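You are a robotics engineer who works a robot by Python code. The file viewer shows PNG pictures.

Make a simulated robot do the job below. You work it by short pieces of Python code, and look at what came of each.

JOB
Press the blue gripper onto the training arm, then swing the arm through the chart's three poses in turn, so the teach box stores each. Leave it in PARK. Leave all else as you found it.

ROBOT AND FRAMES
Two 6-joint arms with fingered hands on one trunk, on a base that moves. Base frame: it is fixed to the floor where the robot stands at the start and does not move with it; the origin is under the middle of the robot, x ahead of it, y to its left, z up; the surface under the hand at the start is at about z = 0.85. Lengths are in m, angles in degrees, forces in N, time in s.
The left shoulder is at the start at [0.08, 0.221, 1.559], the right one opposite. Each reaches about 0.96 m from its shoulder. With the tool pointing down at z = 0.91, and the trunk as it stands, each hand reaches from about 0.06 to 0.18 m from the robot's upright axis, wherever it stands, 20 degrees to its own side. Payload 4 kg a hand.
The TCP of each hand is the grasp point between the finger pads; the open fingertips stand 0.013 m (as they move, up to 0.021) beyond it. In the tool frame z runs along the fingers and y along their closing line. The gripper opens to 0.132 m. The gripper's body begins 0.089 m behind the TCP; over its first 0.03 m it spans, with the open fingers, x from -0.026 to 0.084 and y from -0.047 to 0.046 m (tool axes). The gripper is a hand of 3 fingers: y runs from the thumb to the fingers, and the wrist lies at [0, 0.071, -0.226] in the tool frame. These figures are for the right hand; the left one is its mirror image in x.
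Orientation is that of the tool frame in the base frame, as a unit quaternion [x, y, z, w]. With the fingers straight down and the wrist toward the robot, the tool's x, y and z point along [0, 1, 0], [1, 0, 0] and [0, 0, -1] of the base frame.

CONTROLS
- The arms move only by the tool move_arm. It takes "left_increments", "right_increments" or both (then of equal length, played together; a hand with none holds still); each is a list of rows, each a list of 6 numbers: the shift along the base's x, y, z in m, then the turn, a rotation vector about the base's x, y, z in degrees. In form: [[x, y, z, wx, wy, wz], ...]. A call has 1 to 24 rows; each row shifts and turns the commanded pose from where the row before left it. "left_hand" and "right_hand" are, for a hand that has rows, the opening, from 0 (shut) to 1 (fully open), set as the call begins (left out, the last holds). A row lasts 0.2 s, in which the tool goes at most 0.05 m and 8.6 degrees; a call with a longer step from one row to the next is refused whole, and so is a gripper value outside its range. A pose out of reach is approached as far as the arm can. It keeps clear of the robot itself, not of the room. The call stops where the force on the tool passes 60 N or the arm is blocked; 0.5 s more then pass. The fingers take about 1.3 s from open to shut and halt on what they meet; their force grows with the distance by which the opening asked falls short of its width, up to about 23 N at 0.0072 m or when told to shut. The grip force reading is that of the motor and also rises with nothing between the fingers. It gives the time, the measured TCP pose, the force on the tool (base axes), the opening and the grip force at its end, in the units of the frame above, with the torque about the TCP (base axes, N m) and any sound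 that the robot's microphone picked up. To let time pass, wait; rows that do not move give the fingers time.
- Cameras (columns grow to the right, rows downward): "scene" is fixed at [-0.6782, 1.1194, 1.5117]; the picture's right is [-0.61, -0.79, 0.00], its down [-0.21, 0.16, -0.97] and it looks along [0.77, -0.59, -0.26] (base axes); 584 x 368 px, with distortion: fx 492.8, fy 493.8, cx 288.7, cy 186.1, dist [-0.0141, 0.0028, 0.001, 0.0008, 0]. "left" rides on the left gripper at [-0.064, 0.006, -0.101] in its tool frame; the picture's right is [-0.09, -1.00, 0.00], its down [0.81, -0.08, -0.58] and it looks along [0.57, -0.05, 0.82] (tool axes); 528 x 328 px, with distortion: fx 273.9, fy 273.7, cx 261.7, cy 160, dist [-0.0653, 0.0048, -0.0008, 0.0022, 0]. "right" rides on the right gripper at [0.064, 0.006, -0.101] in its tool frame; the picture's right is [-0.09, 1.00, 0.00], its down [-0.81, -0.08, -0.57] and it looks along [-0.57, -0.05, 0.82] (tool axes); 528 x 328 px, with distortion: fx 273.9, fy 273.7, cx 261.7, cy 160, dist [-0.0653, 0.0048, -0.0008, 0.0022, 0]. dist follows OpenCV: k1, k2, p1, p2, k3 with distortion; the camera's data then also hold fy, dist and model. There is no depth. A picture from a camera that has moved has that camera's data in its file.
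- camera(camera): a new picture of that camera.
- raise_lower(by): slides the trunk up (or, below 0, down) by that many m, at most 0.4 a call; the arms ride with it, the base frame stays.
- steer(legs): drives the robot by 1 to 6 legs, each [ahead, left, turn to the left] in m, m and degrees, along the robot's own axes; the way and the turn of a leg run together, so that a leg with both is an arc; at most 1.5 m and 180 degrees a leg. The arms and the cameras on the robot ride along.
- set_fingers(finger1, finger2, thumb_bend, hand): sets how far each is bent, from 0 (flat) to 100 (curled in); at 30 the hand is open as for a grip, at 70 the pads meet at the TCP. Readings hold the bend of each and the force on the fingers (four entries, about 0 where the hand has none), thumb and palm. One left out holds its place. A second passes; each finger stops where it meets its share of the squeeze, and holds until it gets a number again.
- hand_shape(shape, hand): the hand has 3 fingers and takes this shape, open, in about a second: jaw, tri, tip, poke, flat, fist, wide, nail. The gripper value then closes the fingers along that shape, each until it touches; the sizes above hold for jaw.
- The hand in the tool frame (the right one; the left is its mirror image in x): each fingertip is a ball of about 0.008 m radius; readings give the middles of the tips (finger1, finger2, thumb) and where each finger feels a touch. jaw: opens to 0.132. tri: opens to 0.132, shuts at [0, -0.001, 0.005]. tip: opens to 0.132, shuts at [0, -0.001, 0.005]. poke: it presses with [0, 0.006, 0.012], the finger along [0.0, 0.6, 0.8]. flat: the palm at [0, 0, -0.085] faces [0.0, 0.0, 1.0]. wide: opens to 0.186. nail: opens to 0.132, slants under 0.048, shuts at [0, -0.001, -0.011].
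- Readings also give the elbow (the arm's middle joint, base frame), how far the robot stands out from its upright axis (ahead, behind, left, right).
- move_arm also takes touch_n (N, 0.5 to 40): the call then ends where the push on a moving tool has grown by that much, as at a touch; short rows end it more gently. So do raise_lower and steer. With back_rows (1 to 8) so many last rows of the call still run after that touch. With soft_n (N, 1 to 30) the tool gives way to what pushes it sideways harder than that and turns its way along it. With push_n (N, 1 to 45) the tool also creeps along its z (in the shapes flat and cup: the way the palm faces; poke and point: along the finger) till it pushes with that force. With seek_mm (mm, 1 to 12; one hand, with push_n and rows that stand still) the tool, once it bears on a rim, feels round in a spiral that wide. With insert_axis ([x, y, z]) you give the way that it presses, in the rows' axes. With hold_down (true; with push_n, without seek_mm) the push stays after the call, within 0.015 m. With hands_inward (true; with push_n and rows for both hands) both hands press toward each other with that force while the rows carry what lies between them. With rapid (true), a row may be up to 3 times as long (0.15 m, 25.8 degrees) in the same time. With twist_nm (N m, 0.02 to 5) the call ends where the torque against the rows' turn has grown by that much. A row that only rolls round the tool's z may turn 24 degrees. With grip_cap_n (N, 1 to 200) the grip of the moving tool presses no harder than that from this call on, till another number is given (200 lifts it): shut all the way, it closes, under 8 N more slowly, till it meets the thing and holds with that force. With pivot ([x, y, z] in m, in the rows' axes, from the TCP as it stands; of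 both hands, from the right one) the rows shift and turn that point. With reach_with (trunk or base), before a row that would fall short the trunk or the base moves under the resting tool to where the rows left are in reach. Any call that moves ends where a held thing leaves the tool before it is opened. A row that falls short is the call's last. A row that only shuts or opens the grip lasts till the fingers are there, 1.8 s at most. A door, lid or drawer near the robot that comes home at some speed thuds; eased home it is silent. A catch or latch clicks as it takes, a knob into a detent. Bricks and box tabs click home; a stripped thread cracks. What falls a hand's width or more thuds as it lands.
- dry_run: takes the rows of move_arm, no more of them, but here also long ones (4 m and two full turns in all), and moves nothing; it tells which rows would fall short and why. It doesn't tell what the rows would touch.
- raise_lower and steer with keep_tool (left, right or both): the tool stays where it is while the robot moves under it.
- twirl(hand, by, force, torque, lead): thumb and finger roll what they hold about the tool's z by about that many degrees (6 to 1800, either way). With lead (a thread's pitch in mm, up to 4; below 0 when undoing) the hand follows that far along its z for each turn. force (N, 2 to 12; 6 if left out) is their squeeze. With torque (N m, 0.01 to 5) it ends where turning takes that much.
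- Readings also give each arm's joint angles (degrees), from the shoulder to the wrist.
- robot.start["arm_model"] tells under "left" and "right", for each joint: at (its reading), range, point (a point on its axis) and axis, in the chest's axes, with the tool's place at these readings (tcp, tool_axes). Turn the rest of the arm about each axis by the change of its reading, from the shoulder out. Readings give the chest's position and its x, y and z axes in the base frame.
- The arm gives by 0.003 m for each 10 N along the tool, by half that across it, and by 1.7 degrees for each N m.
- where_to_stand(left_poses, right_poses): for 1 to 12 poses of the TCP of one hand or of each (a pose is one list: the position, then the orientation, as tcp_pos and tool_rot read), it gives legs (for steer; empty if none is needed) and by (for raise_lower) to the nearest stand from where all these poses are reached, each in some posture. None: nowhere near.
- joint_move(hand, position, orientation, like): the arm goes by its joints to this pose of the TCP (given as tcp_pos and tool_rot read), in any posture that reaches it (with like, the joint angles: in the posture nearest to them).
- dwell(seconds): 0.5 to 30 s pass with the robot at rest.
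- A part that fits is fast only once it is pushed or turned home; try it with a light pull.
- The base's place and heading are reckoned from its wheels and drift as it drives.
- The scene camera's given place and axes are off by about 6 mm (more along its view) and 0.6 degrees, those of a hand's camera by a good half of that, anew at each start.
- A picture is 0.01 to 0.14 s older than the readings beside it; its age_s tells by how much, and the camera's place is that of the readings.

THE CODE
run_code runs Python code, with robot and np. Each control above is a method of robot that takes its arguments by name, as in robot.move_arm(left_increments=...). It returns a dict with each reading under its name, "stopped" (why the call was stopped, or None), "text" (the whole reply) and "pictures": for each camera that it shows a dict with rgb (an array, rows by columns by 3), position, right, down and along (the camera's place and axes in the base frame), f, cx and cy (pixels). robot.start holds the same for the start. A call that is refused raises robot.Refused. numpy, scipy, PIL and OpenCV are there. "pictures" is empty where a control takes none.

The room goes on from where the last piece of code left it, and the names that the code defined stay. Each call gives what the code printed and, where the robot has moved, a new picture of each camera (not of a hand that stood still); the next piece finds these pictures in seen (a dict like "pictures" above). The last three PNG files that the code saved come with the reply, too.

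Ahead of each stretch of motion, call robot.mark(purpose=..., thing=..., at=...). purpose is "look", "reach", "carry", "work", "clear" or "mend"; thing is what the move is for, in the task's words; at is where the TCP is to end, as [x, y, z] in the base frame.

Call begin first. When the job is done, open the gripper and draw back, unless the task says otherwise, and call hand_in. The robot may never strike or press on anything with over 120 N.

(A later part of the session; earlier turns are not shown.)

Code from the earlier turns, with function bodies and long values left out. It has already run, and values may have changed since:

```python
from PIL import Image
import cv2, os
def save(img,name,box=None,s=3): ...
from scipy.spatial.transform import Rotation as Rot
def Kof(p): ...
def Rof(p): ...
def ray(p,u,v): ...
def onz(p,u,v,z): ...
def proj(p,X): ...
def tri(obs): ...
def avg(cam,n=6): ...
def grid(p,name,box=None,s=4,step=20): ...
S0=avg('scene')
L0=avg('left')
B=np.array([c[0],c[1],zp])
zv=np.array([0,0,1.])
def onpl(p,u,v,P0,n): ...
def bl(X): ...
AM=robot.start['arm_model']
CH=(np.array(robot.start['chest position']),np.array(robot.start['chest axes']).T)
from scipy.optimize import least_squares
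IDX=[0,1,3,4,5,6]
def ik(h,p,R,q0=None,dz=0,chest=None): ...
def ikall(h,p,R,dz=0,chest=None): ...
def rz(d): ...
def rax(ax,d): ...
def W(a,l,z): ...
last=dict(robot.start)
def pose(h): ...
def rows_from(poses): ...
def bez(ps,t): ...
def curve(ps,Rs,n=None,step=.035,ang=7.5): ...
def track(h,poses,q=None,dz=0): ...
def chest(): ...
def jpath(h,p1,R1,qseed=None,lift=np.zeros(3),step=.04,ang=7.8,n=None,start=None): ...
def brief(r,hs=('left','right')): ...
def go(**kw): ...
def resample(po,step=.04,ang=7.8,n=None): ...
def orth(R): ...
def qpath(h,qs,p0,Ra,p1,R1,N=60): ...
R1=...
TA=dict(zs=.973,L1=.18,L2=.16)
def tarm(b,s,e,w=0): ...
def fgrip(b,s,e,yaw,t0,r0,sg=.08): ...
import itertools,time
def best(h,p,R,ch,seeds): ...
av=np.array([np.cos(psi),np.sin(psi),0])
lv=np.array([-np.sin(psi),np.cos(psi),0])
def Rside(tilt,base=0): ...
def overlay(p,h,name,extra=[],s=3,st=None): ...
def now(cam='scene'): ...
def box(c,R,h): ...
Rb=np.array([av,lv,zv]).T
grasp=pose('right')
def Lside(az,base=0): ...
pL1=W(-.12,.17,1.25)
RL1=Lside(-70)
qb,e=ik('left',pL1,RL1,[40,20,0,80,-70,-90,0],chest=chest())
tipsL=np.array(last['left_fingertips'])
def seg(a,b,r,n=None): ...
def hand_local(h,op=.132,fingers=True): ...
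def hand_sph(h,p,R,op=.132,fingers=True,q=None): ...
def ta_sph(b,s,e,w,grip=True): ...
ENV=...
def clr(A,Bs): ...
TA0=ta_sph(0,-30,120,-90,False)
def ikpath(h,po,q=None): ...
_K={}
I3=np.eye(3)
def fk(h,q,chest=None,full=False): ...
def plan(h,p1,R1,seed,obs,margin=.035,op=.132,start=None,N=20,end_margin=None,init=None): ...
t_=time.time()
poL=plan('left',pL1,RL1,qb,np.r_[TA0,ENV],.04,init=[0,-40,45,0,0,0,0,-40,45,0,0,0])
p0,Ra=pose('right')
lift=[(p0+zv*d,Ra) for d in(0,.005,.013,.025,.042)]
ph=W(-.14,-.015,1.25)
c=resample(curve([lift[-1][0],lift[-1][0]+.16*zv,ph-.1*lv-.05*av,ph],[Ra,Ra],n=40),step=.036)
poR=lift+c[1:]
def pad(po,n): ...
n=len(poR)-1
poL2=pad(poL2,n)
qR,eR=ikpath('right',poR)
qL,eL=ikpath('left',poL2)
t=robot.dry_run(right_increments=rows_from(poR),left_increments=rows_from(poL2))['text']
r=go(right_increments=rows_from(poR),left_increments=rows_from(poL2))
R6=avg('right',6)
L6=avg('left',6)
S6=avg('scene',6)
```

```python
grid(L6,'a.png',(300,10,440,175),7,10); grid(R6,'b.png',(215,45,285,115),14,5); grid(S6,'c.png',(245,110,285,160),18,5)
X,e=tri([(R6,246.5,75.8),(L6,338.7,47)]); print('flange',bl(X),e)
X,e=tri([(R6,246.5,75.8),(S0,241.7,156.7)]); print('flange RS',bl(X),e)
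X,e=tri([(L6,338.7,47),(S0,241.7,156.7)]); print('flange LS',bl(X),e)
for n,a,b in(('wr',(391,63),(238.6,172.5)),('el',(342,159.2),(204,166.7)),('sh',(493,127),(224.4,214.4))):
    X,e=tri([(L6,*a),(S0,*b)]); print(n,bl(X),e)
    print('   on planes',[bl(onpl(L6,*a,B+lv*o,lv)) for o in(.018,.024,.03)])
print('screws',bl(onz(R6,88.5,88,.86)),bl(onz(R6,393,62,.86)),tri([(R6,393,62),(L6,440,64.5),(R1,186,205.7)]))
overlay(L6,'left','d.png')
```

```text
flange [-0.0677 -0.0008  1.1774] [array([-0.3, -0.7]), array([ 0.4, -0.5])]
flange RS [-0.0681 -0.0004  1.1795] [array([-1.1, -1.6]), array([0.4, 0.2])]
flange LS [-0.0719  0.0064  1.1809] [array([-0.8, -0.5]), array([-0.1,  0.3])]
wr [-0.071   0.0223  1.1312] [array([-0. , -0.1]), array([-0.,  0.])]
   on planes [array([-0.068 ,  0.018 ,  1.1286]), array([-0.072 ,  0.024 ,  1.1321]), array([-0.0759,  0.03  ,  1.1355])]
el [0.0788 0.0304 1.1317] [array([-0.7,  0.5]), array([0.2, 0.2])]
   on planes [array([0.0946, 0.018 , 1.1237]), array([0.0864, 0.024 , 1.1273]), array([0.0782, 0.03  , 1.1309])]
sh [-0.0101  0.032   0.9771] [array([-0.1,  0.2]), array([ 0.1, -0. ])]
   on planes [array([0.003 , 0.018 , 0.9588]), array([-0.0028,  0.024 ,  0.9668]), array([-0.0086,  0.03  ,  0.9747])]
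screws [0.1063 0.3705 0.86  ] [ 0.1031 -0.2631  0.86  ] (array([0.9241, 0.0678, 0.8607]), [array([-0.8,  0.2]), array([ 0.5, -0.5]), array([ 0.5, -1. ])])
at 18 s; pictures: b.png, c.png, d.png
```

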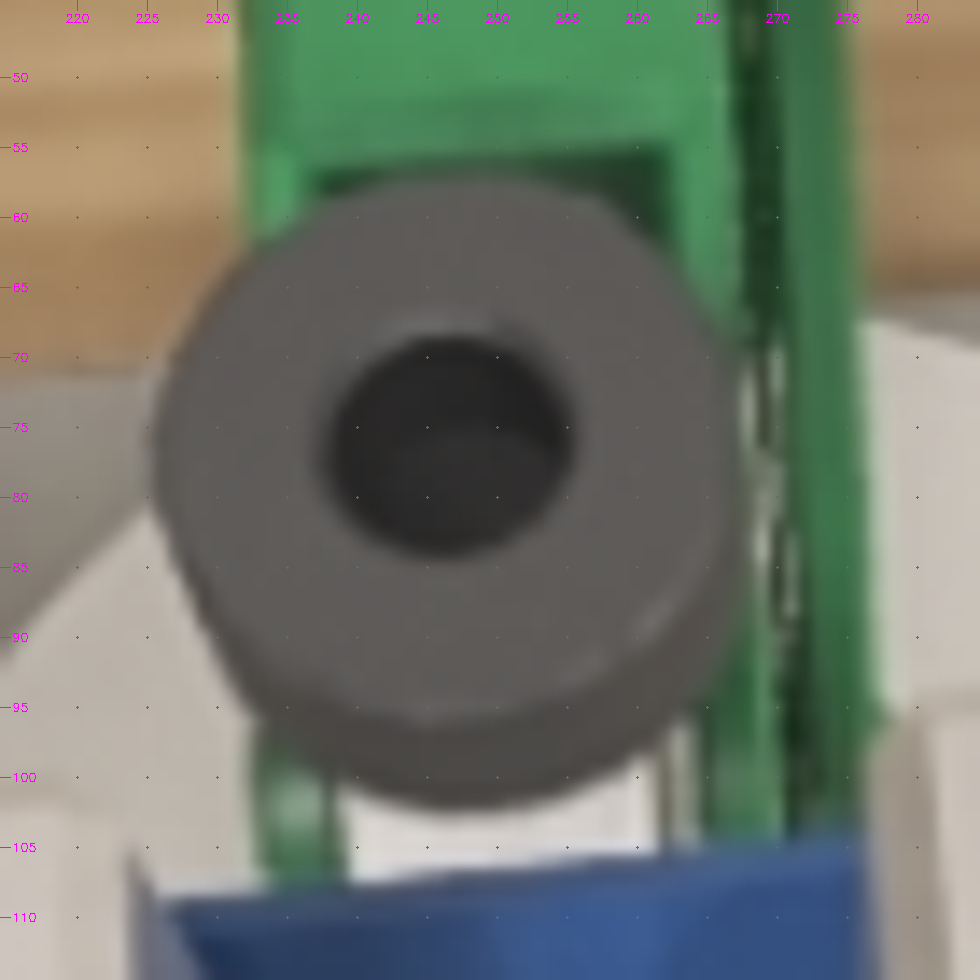

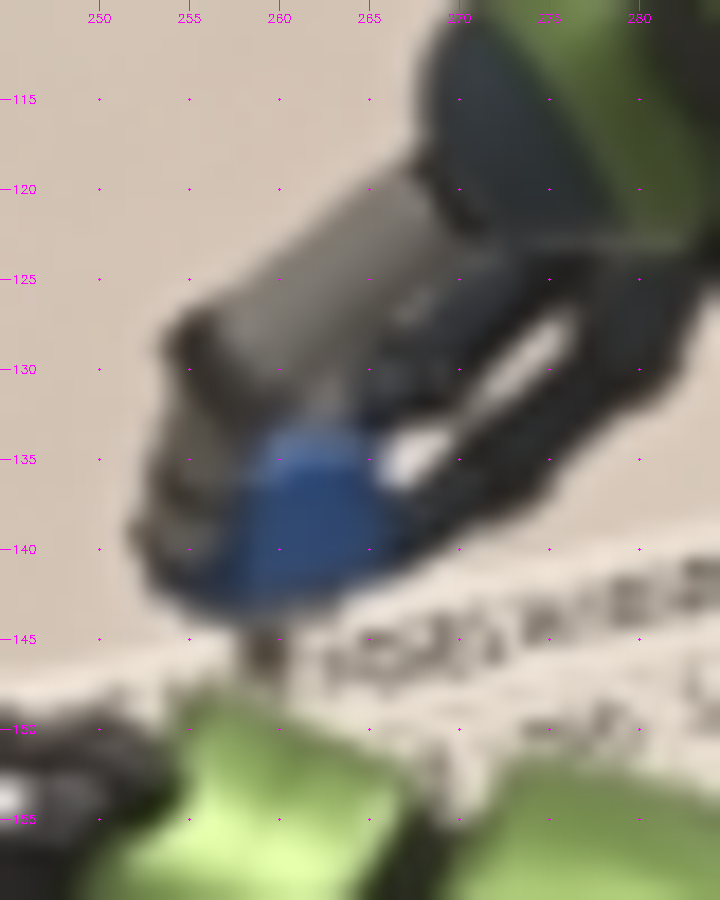

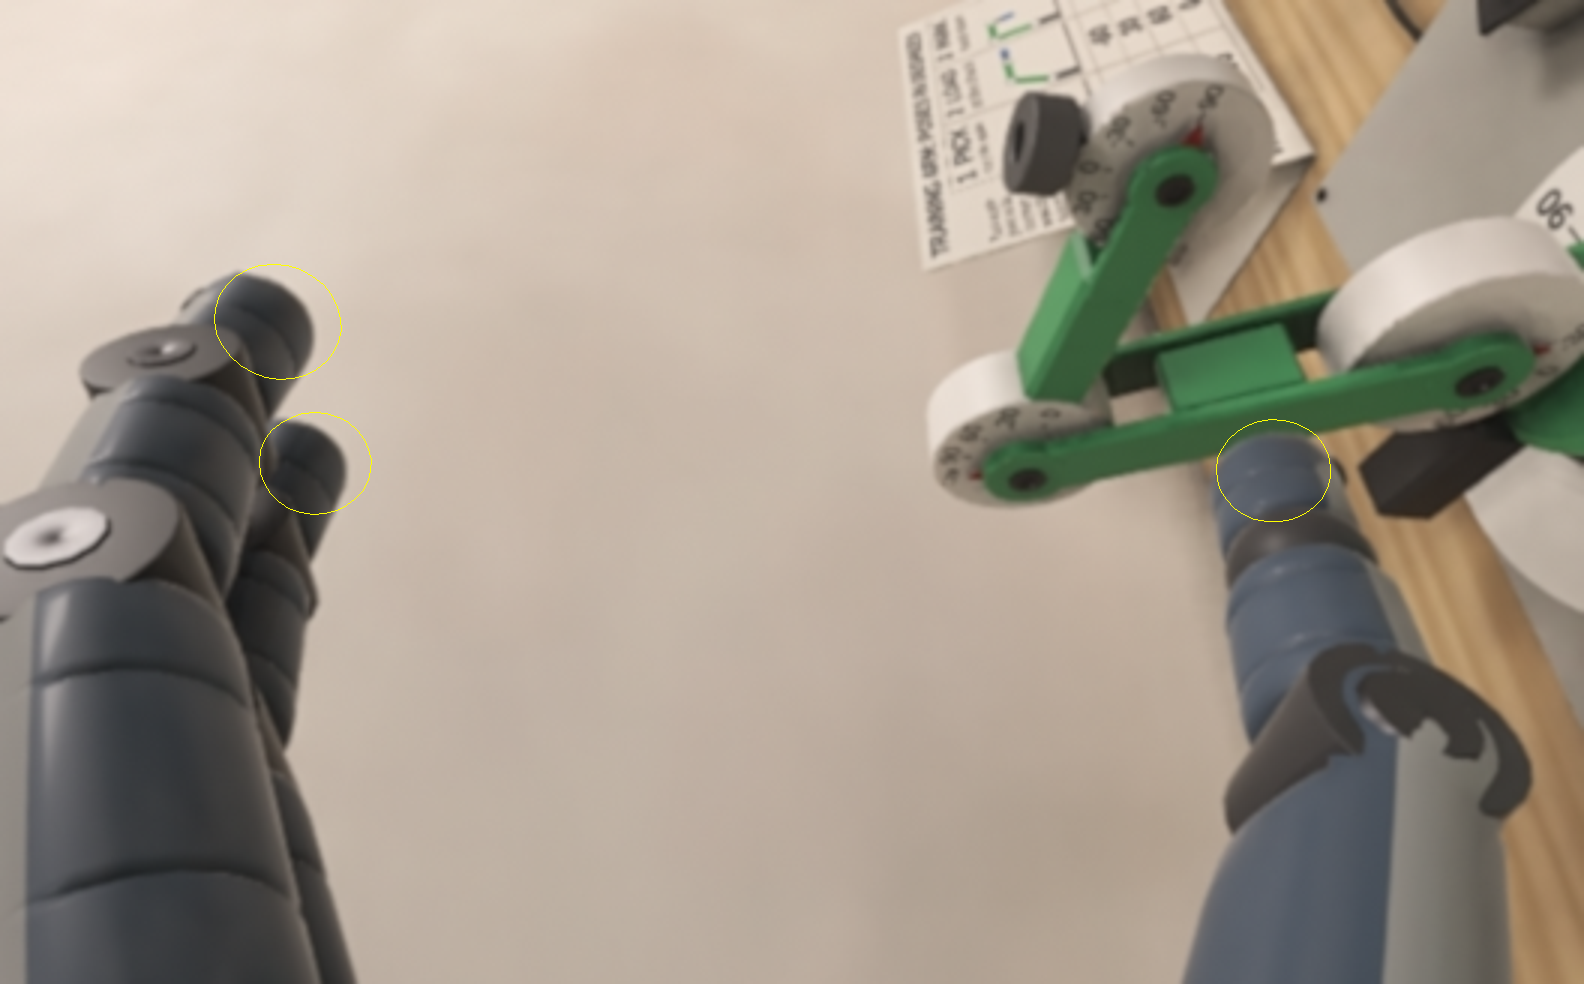

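View /workdir/runs/start0/a.png

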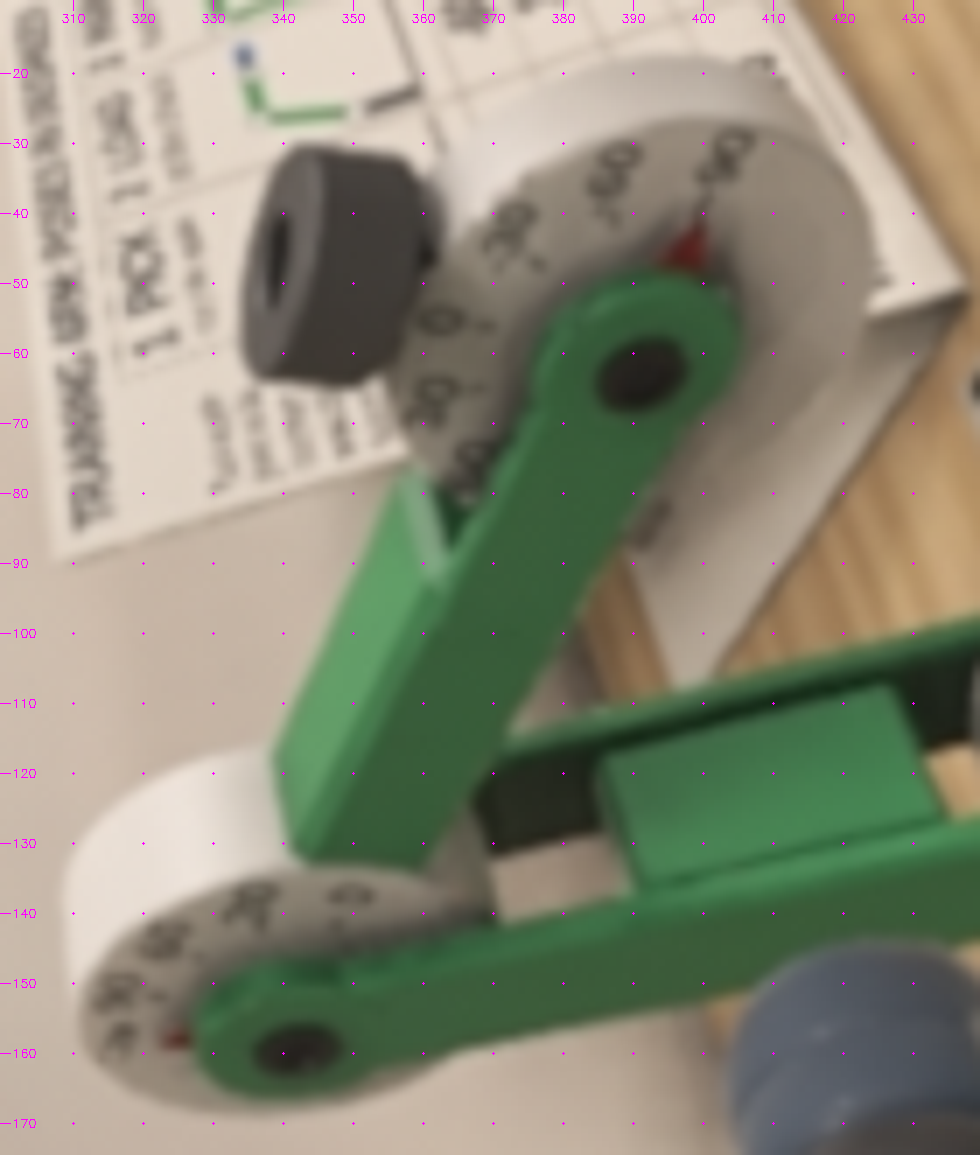

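```python
Rg=grasp[1]; p0,Ra=pose('right'); p1=W(-.0735,-.0035,1.228)
po=resample(curve([p0,p1+.02*zv-.02*av,p1],[Ra,Rg],n=20),step=.02)
r=go(right_increments=rows_from(po))
R7=avg('right',6); L7=avg('left',8); st7=dict(last)
grid(L7,'a.png',(260,0,380,90),12,5); grid(R7,'b.png',(160,60,360,230),6,10)
print(np.degrees(Rot.from_matrix(pose('right')[1]@Rg.T).as_rotvec()))
```

```text
stopped: None clock 19.5
right pos [0.6812, 0.2635, 1.2292] bench [-0.0727 -0.003   1.2292] F [-0.7, 0.2, -0.9] T [0.02, -0.02, -0.01] open 0.037 23.2 q [-38.2, 38.7, 0.0, 74.5, 27.2, -62.3, 92.4]
  > right joints allow a turn about the tool's z of: [60.0, -290.0]
[-0.1046 -0.0159 -0.0435]
at 20 s; pictures: scene, right, left, a.png, b.png
```

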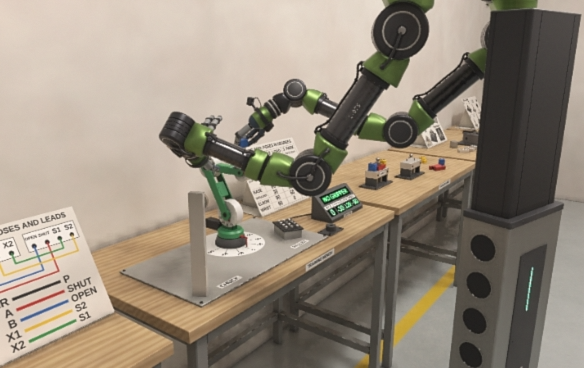

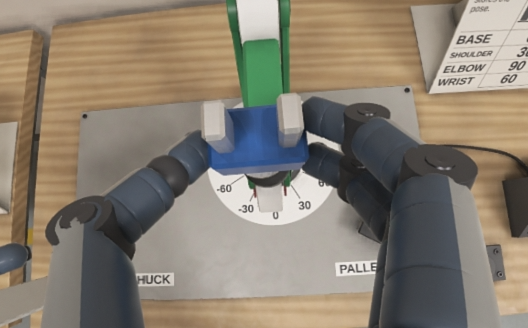

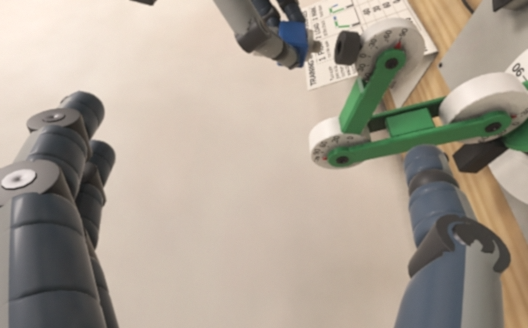

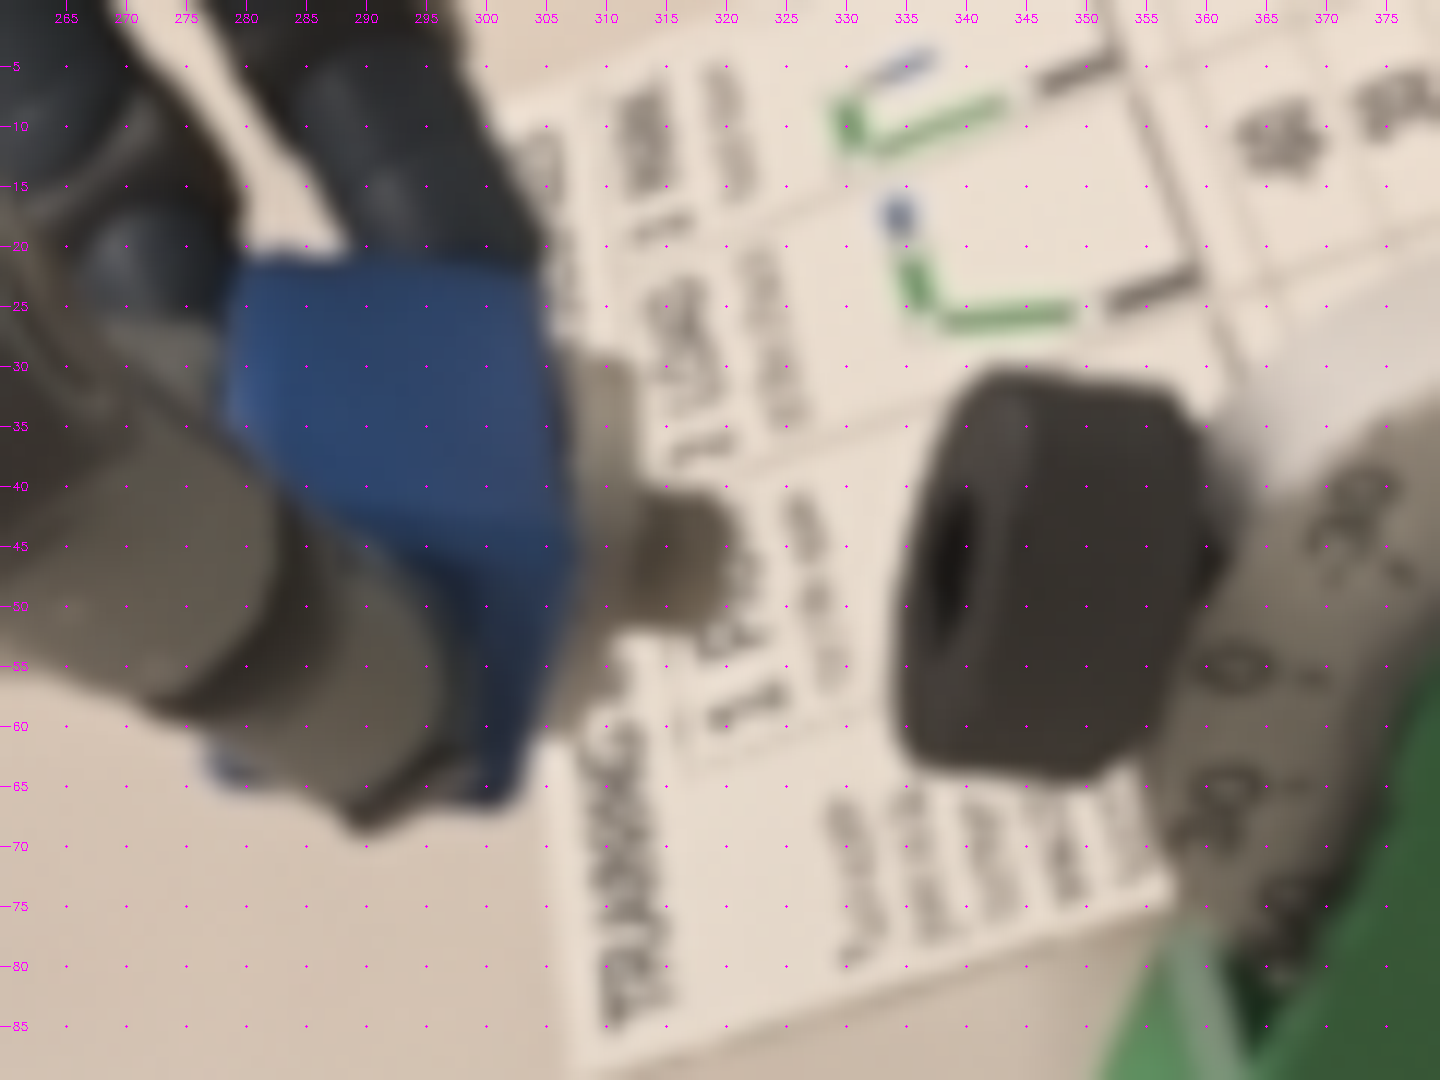

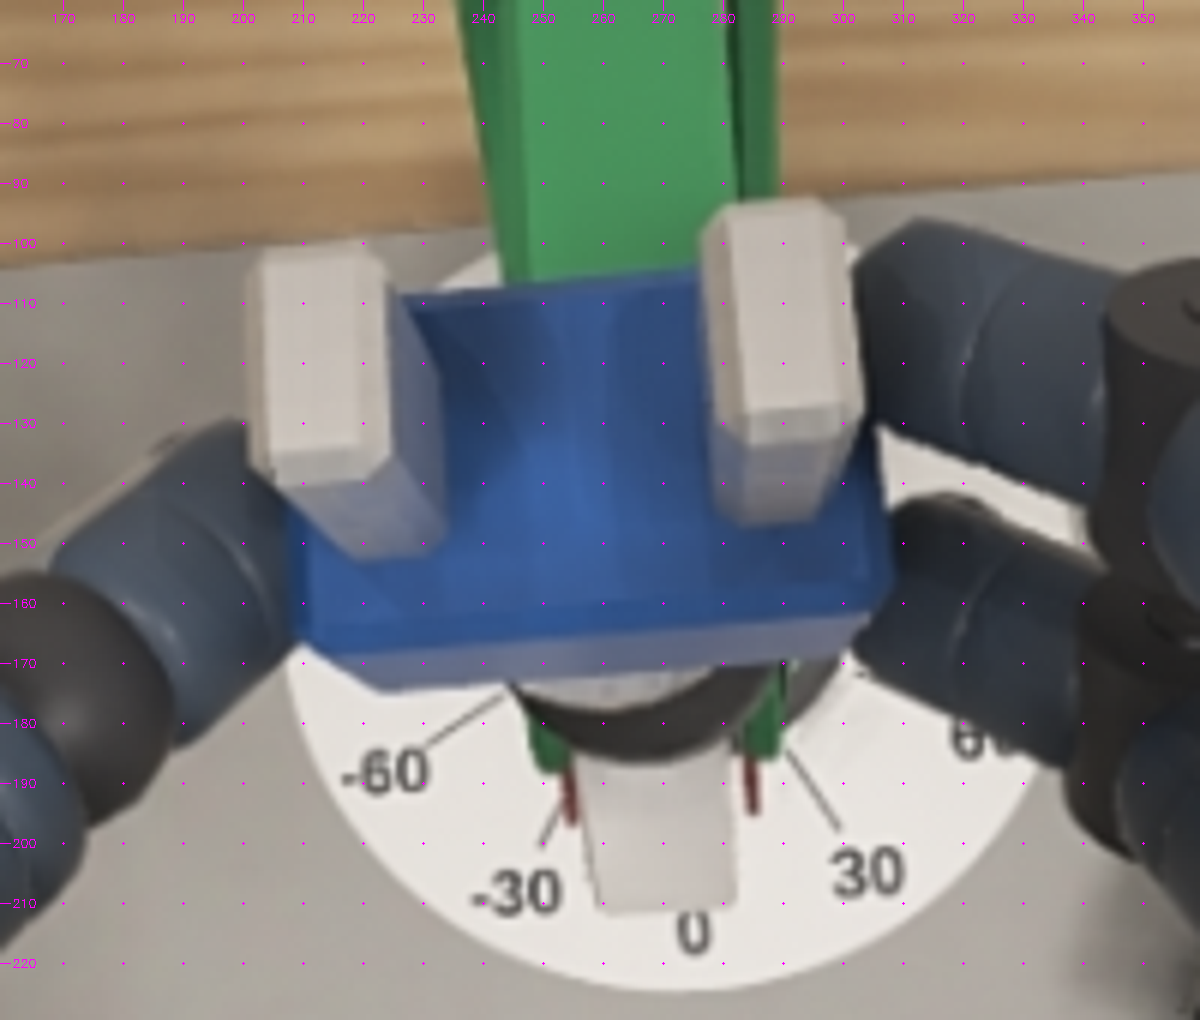

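```python
Fl=W(-.0677,-.0008,1.1774)
print('L: axis',proj(L7,[Fl+zv*d for d in(0,.01,.018,.03)]))
nrm=Fl-L7['position']; nrm[2]=0; nrm/=np.linalg.norm(nrm)
a=onpl(L7,338.7,47,Fl,nrm); b=onpl(L7,320,46.3,Fl,nrm); c=onpl(L7,311,45.3,Fl,nrm); print(bl(a),bl(b),bl(c))
circ=lambda c,r,e1=None,e2=None:[c+r*(np.cos(t)*(av if e1 is None else e1)+np.sin(t)*(lv if e2 is None else e2)) for t in np.linspace(0,2*np.pi,50)]
def ov(p,curves,name,box_,s):
    im=Image.fromarray(p['rgb']).crop(box_); im=np.array(im.resize((im.width*s,im.height*s),Image.BICUBIC))
    for c in curves: cv2.polylines(im,[((proj(p,c)-box_[:2]+.5)*s).astype(np.int32)],False,(255,255,0),1)
    Image.fromarray(im).save(name)
cs=[circ(Fl,.0155),circ(Fl-.014*zv,.0155),circ(Fl,.0068)]
ov(R7,cs,'a.png',(220,130,320,220),10); ov(R6,cs,'b.png',(200,35,300,125),10)
```

```text
L: axis [[338.9264  46.4574]
 [329.0374  45.3908]
 [321.0785  44.5472]
 [309.0661  43.2988]]
[-0.0673 -0.0005  1.1775] [-0.0662  0.0001  1.1962] [-0.0663  0.0001  1.2052]
at 20 s; pictures: a.png, b.png
```

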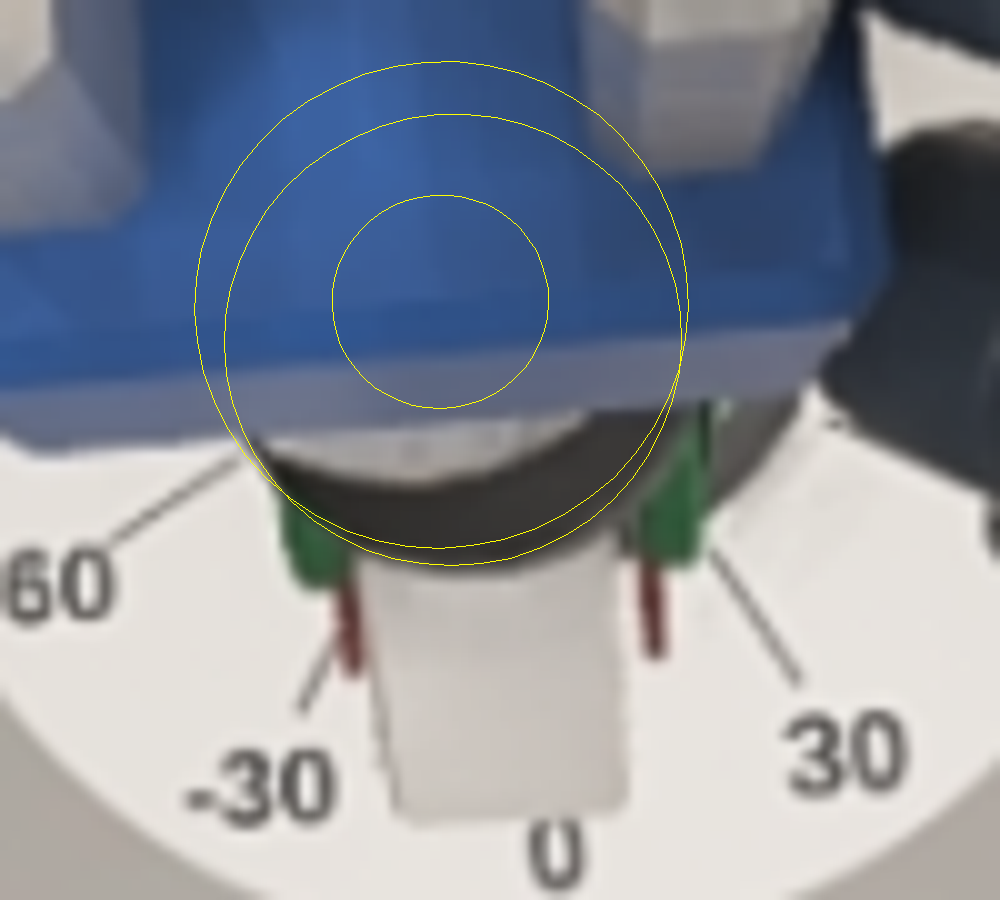

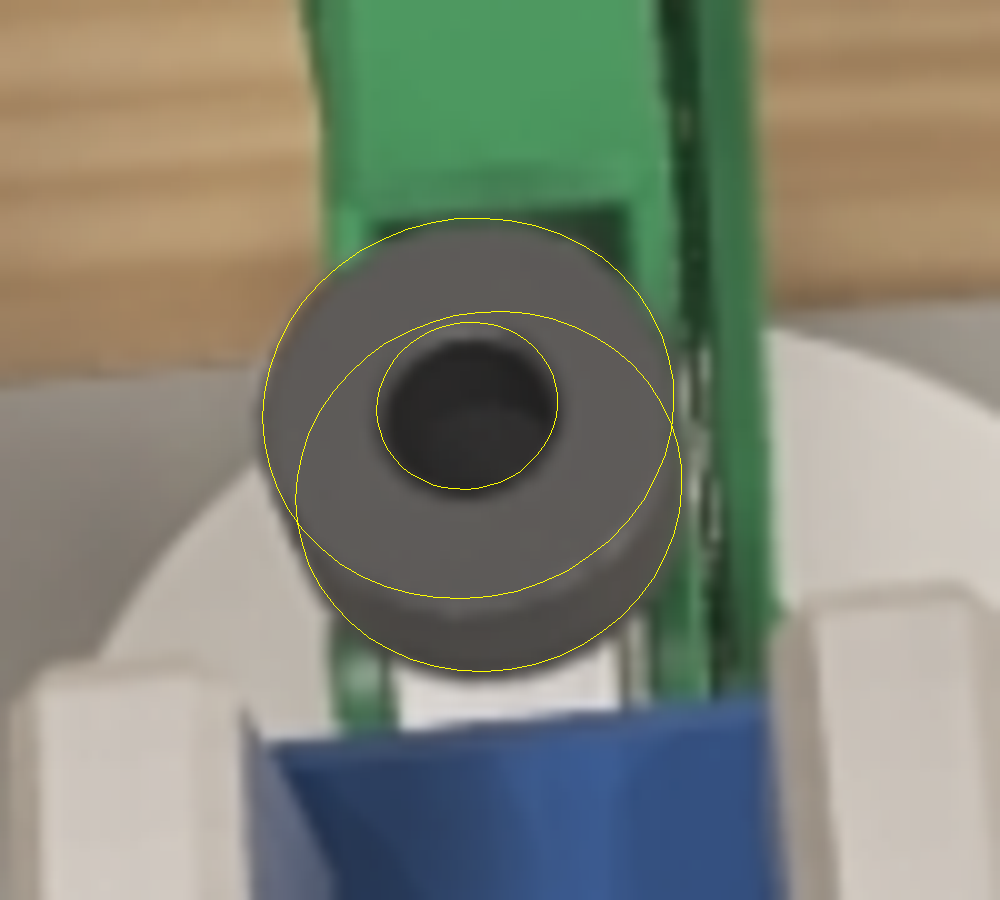

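```python
robot.mark(purpose='work',thing='blue gripper',at=W(-.074,-.0035,1.2).tolist())
rows=[np.r_[-.0012*av-.0005*lv-.005*zv,0,0,0].tolist()]+[[0,0,-.005,0,0,0]]*3+[[0,0,-.003,0,0,0]]*4
r=go(right_increments=rows,touch_n=5)
print({k:v for k,v in r.items() if 'right_fing' in k or 'touch' in k})
L8=avg('left',6); S8=avg('scene',6)
grid(L8,'a.png',(260,0,440,110),8,10); grid(S8,'b.png',(300,175,380,230),12,10)
```

```text
stopped: stopped in row 8 (right hand): the force on the tool changed by as much as was asked; the commanded pose now lies on the row's line, as far along as the tool got clock 22.1
right pos [0.6823, 0.2631, 1.2002] bench [-0.0717 -0.0037  1.2002] F [0.3, -1.6, 1.2] T [-0.05, -0.01, -0.02] open 0.037 23.3 q [-38.3, 37.3, 0.0, 72.0, 27.9, -58.7, 90.4]
  > right joints allow a turn about the tool's z of: [60.0, -290.0]
  > heard: snap
  > stopped in row 8 (right hand): the force on the tool changed by as much as was asked; the commanded pose now lies on the row's line, as far along as the tool got
{'right_finger_force': 23.3, 'right_finger forces': [12.4, 12.7, 0.1, 0.0, 22.5, 0.0], 'right_fingertips': [[0.012, 0.0267, 0.0056], [-0.0123, 0.0268, 0.0051], [-0.0001, -0.0259, 0.0031]], 'right_touch': [[0.0122, 0.0217, 0.0049], [-0.0118, 0.0217, 0.0054], [0.0005, -0.0196, 0.0024]]}
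at 22 s; pictures: scene, right, a.png, b.png
```

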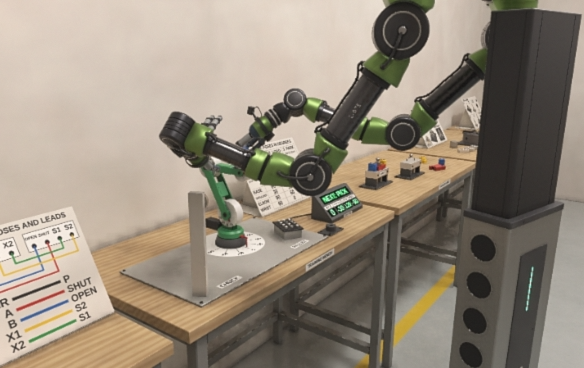

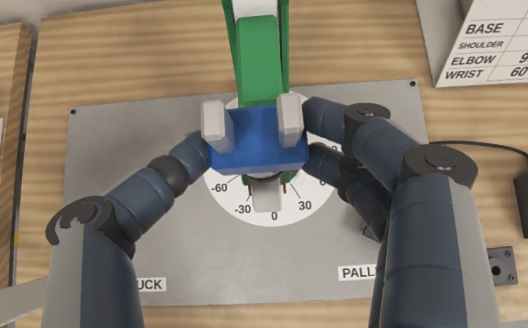

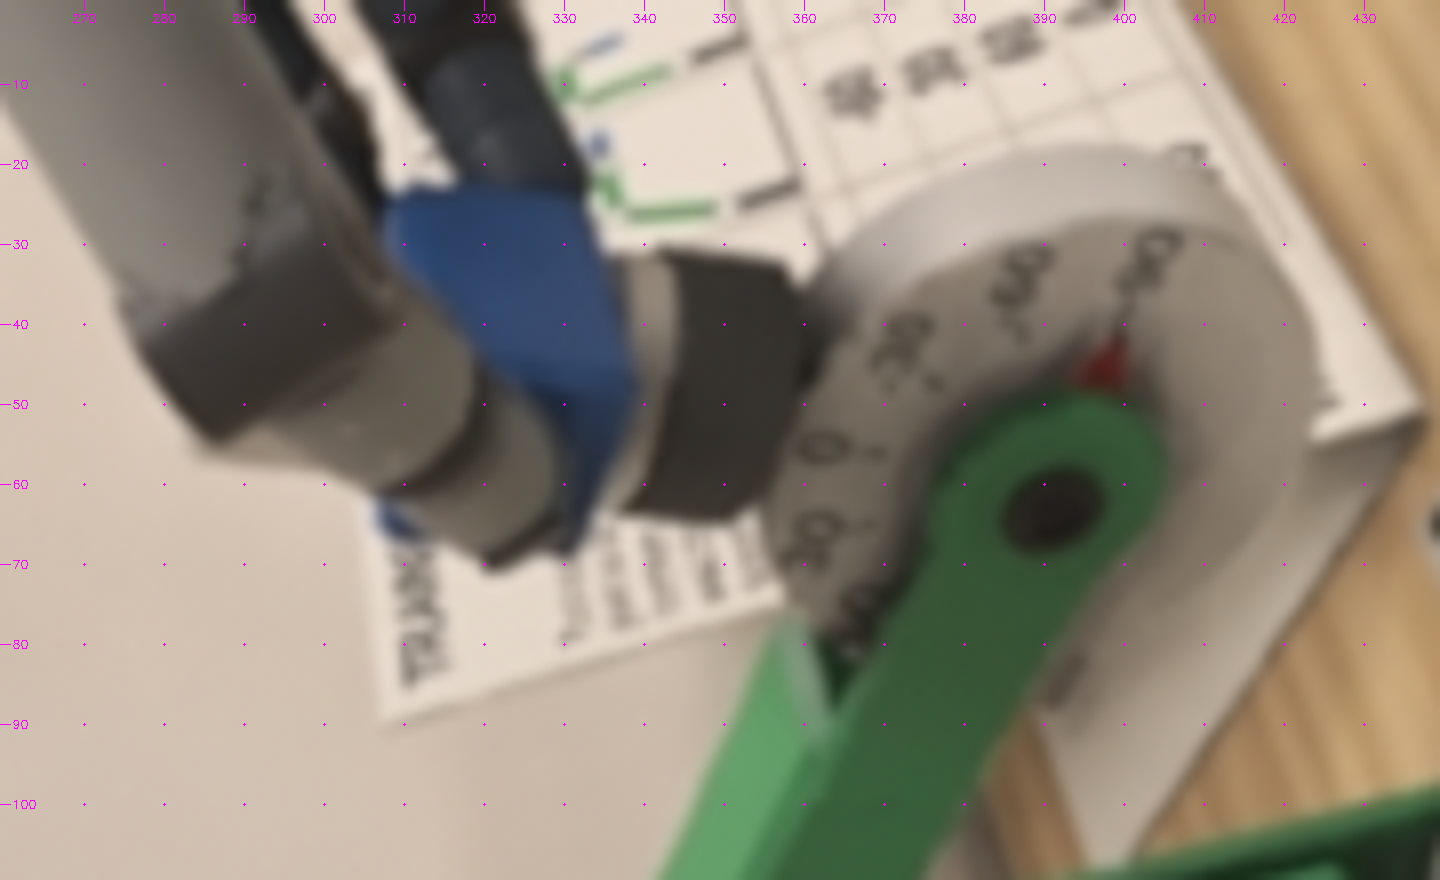

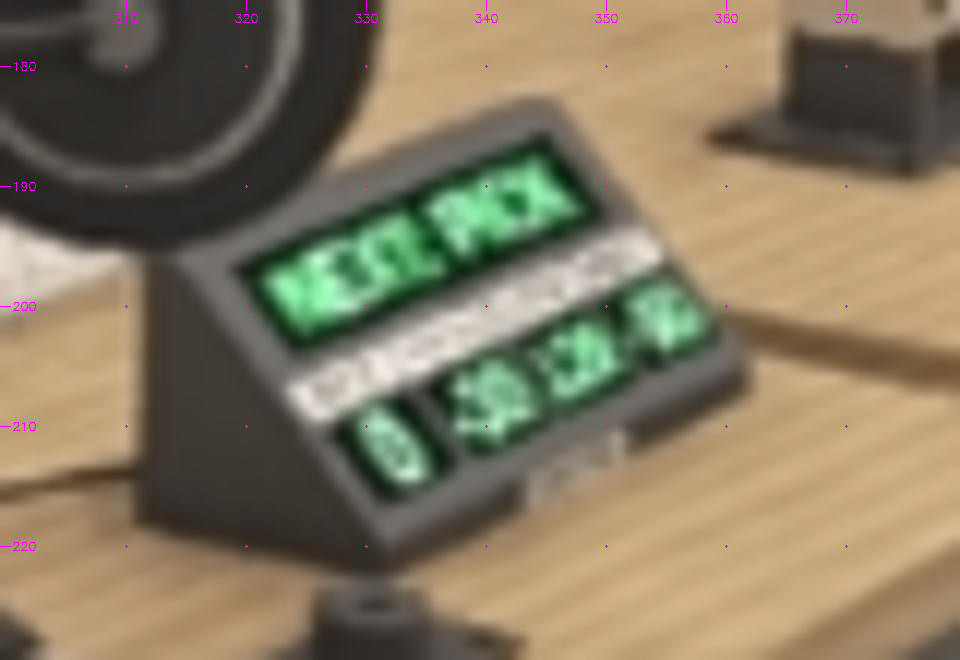

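```python
from scipy.ndimage import map_coordinates
R8=avg('right',6); st8=dict(last); seat=pose('right')
def rim(p,c,r0,dr=.012):
    g=p['rgb'].astype(float).mean(2); out=[]
    for t in np.linspace(0,2*np.pi,120,endpoint=False):
        d=np.cos(t)*av+np.sin(t)*lv; rs=np.linspace(r0-dr,r0+dr,49); uv=proj(p,[c+d*x for x in rs])
        if uv.min()<1 or uv[:,0].max()>g.shape[1]-2 or uv[:,1].max()>g.shape[0]-2: continue
        v=map_coordinates(g,uv.T[::-1],order=1); hi,lo=v[:6].mean(),v[-6:].mean()
        if hi>195 and 130<lo<hi-25 and v.min()>lo-12:
            i=np.argmax(v<(hi+lo)/2); f=(v[i-1]-(hi+lo)/2)/(v[i-1]-v[i]); out.append(uv[i-1]*(1-f)+uv[i]*f)
    return np.array(out)
print(np.linalg.norm(onz(L0,286,157,.86)-B))
RIM={}
for n,p in dict(L0=L0,R6=R6,R7=R7,R8=R8,S0=S0).items():
    uv=rim(p,B,.122,.02 if n=='S0' else .014); RIM[n]=(p,uv)
    if len(uv)>5:
        X=np.array([bl(onz(p,u,v,.86))[:2] for u,v in uv]); s=least_squares(lambda x:np.linalg.norm(X-x[:2],axis=1)-x[2],[0,0,.12],loss='soft_l1',f_scale=.0005); print(n,len(uv),s.x,np.median(np.abs(s.fun)))
grid(R8,'a.png',(0,0,528,328),3,20)
```

```text
0.12490809746055795
L0 52 [-0.0025 -0.0014  0.1225] 0.000125207739212721
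R6 25 [-0.0059 -0.0003  0.1199] 0.00023658667125113497
R7 31 [-0.0064 -0.0015  0.1202] 6.877907766512925e-05
R8 30 [-0.0049 -0.0025  0.1202] 7.210089238544187e-05
S0 47 [-0.0022 -0.0046  0.1203] 0.0006789829358375271
at 22 s; pictures: a.png
```

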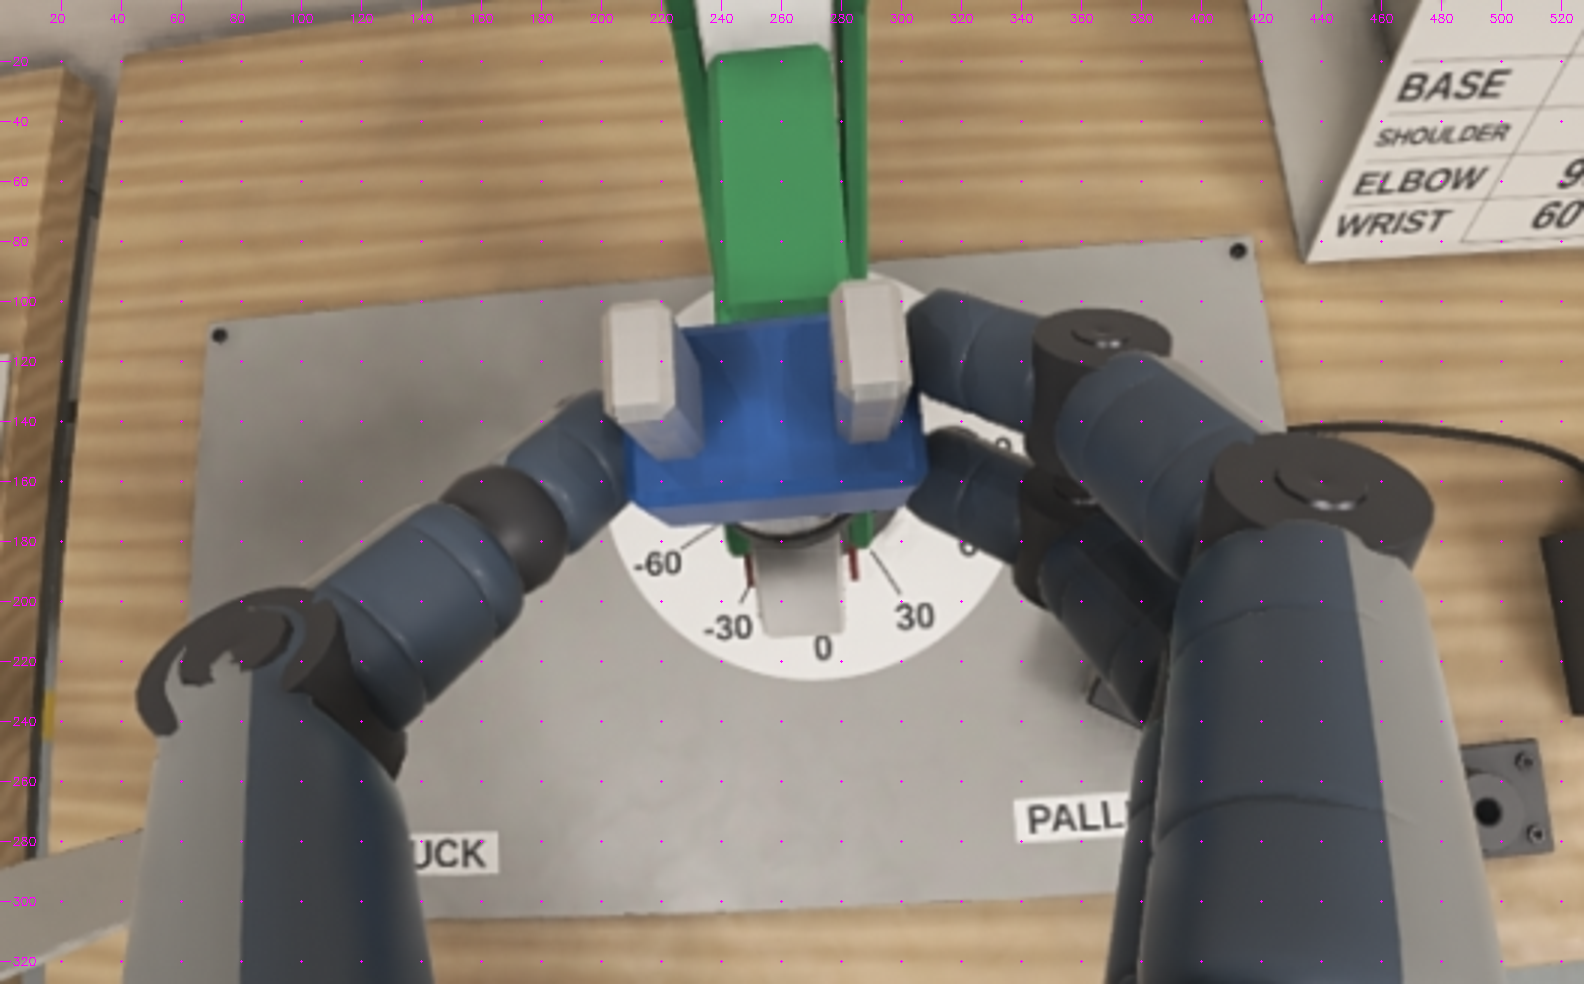

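```python
TA.update(zs=.972,L1=.18,L2=.15); B2=W(-.007,-.003,0)
def tarm(b,s,e,w=0):
    o=rz(b)@(-av); n=rz(b)@lv
    d=lambda x: o*np.sin(np.radians(x))+zv*np.cos(np.radians(x))
    S=np.array([B2[0],B2[1],TA['zs']]); E=S+TA['L1']*d(s); Wr=E+TA['L2']*d(s+e)
    return dict(o=o,n=n,S=S,E=E,W=Wr,u=d(s+e),g=d(s+e+w),RE=rz(b)@rax(lv,-(s+e+w)),RF=rz(b)@rax(lv,-(s+e-90)))
def attach(J,p,R,link='end'):
    k=tarm(*J); O,Rk=(k['W'],k['RE']) if link=='end' else (k['E'],k['RF'])
    pl_,Rl=Rk.T@(p-O),Rk.T@R
    def f(J2):
        k=tarm(*J2); O,Rk=(k['W'],k['RE']) if link=='end' else (k['E'],k['RF']); return O+Rk@pl_,Rk@Rl
    return f
J0=np.array([0,-30,120,-90.])
hold=attach(J0,*seat); k=tarm(*J0); print('TCP rel wrist',(seat[0]-k['W'])@Rb)
for J1 in ([0,30,60,-30],[0,30,60,-15],[0,30,60,0],[15,30,60,0],[30,30,60,0]):
    po=[hold(J0+(np.array(J1)-J0)*t) for t in np.linspace(0,1,9)]
    print(J1); print(track('right',po)[::2])
def jt(J,h='right',r=None):
    r=r or last; F=np.array(r.get(h+'_ft_force_mean',r[h+'_ft_force'])); T=np.array(r[h+'_ft_torque']); p=np.array(r[h+'_tcp_pos']); k=tarm(*J)
    return np.round([-(zv@(T+np.cross(p-k['S'],F)))]+[k['n']@(T+np.cross(p-k[c],F)) for c in 'SEW'],2)
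```

```text
TCP rel wrist [-0.0047 -0.0007  0.0723]
[0, 30, 60, -30]
[[-38.  38.  71.  28. -58.  90.   0.]
 [-42.  22.  91.  23. -49.  87.   0.]
 [-47.   9. 100.  20. -32.  80.   0.]
 [-52.  -1.  99.  30.  -9.  60.   0.]
 [-57.  -5.  88.  -3.  19.  83.   0.]]
[0, 30, 60, -15]
[[-38.  38.  71.  28. -58.  90.   0.]
 [-43.  20.  92.  23. -45.  84.   0.]
 [-48.   6.  98.  26. -22.  70.   0.]
 [-52.  -1.  90. -26.  11. 109.   0.]
 [-55.   1.  69.  -8.  44.  77.   0.]]
[0, 30, 60, 0]
[[ -38.    38.    71.    28.   -58.    90.     0. ]
 [ -43.    18.    92.    24.   -40.    81.     0. ]
 [ -48.     5.    94.    46.   -12.    44.     0. ]
 [ -52.     1.    78.   165.   -29.   -90.     0.1]
 [ -51.    15.    37.   165.   -73.  -110.     0.6]]
[15, 30, 60, 0]
[[-38.  38.  71.  28. -58.  90.   0.]
 [-40.  18.  93.  32. -43.  73.   0.]
 [-41.   2.  96.  71. -25.  20.   0.]
 [-38.  -2.  81. 130. -43. -53.   0.]
 [-32.  10.  43. 140. -83. -85.   0.]]
[30, 30, 60, 0]
[[ -38.    38.    71.    28.   -58.    90.     0. ]
 [ -38.    17.    93.    39.   -47.    67.     0. ]
 [ -32.     3.    96.    80.   -40.    13.     0. ]
 [ -23.     1.    78.   115.   -64.   -37.     0. ]
 [ -15.    29.    12.   119.  -109.   -80.     0.1]]
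at 22 s; pictures: none, as the robot has not moved
```

```python
Ja=np.array([0,-22.5,112.5,-82.5])
po=[hold(J0+(Ja-J0)*t) for t in np.linspace(0,1,5)]
robot.mark(purpose='work',thing='training arm',at=hold([20,30,60,-15])[0].tolist())
r=go(right_increments=rows_from(po)+[[0]*6]*2,touch_n=22)
print(r['text'])
print('err',(pose('right')[0]-po[-1][0])@Rb,np.degrees(Rot.from_matrix(pose('right')[1]@po[-1][1].T).as_rotvec())@Rb)
print('joint torques',jt(Ja))
S9=avg('scene',6); L9=avg('left',4)
grid(L9,'a.png',(240,0,528,200),5,10); grid(S9,'b.png',(300,175,380,230),12,10)
```

```text
stopped: None clock 23.9
right pos [0.6522, 0.2544, 1.2079] bench [-0.1031 -0.0032  1.2079] F [0.1, -0.2, -0.4] T [-0.02, -0.03, 0.01] open 0.0364 23.0 q [-40.1, 29.5, 0.0, 83.2, 25.4, -55.4, 89.7]
  > right joints allow a turn about the tool's z of: [50.0, -290.0]
  > heard: pop
clock: 23.9
left_tcp_pos: [0.5827, 0.4184, 1.2525]
left_tool_rot: [0.671, 0.224, 0.225, 0.67]
left_ft_force: [-0.5, 0.7, 0.2]
left_mean force: [0.01, 0.15, -0.16]
left_ft_torque: [0.0, -0.01, 0.02]
left_opening: 0.1322
left_finger_force: 0.1
left_shape: jaw
left_bend: [30.0, 30.0, 30.0]
left_finger forces: [0.0, 0.1, 0.1, 0.1, 0.0, 0.0]
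left_fingertips: [[-0.0116, 0.0739, 0.0048], [0.0124, 0.074, 0.0045], [-0.0008, -0.0751, 0.0038]]
left_joint angles: [45.8, 24.4, 0.0, 87.5, 53.7, -110.2, -78.1]
left_elbow: [0.2128, 0.3564, 1.2335]
right_tcp_pos: [0.6522, 0.2544, 1.2079]
right_tool_rot: [0.888, 0.135, 0.436, -0.065]
right_ft_force: [0.1, -0.2, -0.4]
right_mean force: [-0.02, 0.03, -0.53]
right_ft_torque: [-0.02, -0.03, 0.01]
right_opening: 0.0364
right_finger_force: 23.0
right_shape: jaw
right_bend: [59.0, 59.0, 59.0]
right_finger forces: [11.3, 11.2, 0.1, 0.0, 22.5, 0.1]
right_fingertips: [[0.0118, 0.0264, 0.0046], [-0.0122, 0.0262, 0.005], [-0.0002, -0.0268, 0.004]]
right_touch: [[0.0117, 0.021, 0.0053], [-0.0123, 0.0213, 0.0049], [0.0002, -0.0202, 0.0038]]
right_joint angles: [-40.1, 29.5, 0.0, 83.2, 25.4, -55.4, 89.7]
right_elbow: [0.2456, -0.0811, 1.2519]
right joints allow a turn about the tool's z of: [50.0, -290.0]
trunk travel left (down, up): [-0.811, 0.029]
robot x, y, heading: [0.0019, 0.002, 0.1]
stands out: [0.684, 0.29, 0.664, 0.319]
chest position: [0.0038, 0.0027, 1.5586]
chest axes: [[1.0, 0.0001, -0.0026], [-0.0001, 1.0, -0.0018], [0.0026, 0.0018, 1.0]]
heard: pop
err [-0.0008  0.0005 -0.0015] [0.2537 0.5087 0.223 ]
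joint torques [-0.03 -0.05 -0.09 -0.03]
at 24 s; pictures: scene, right, a.png, b.png
```

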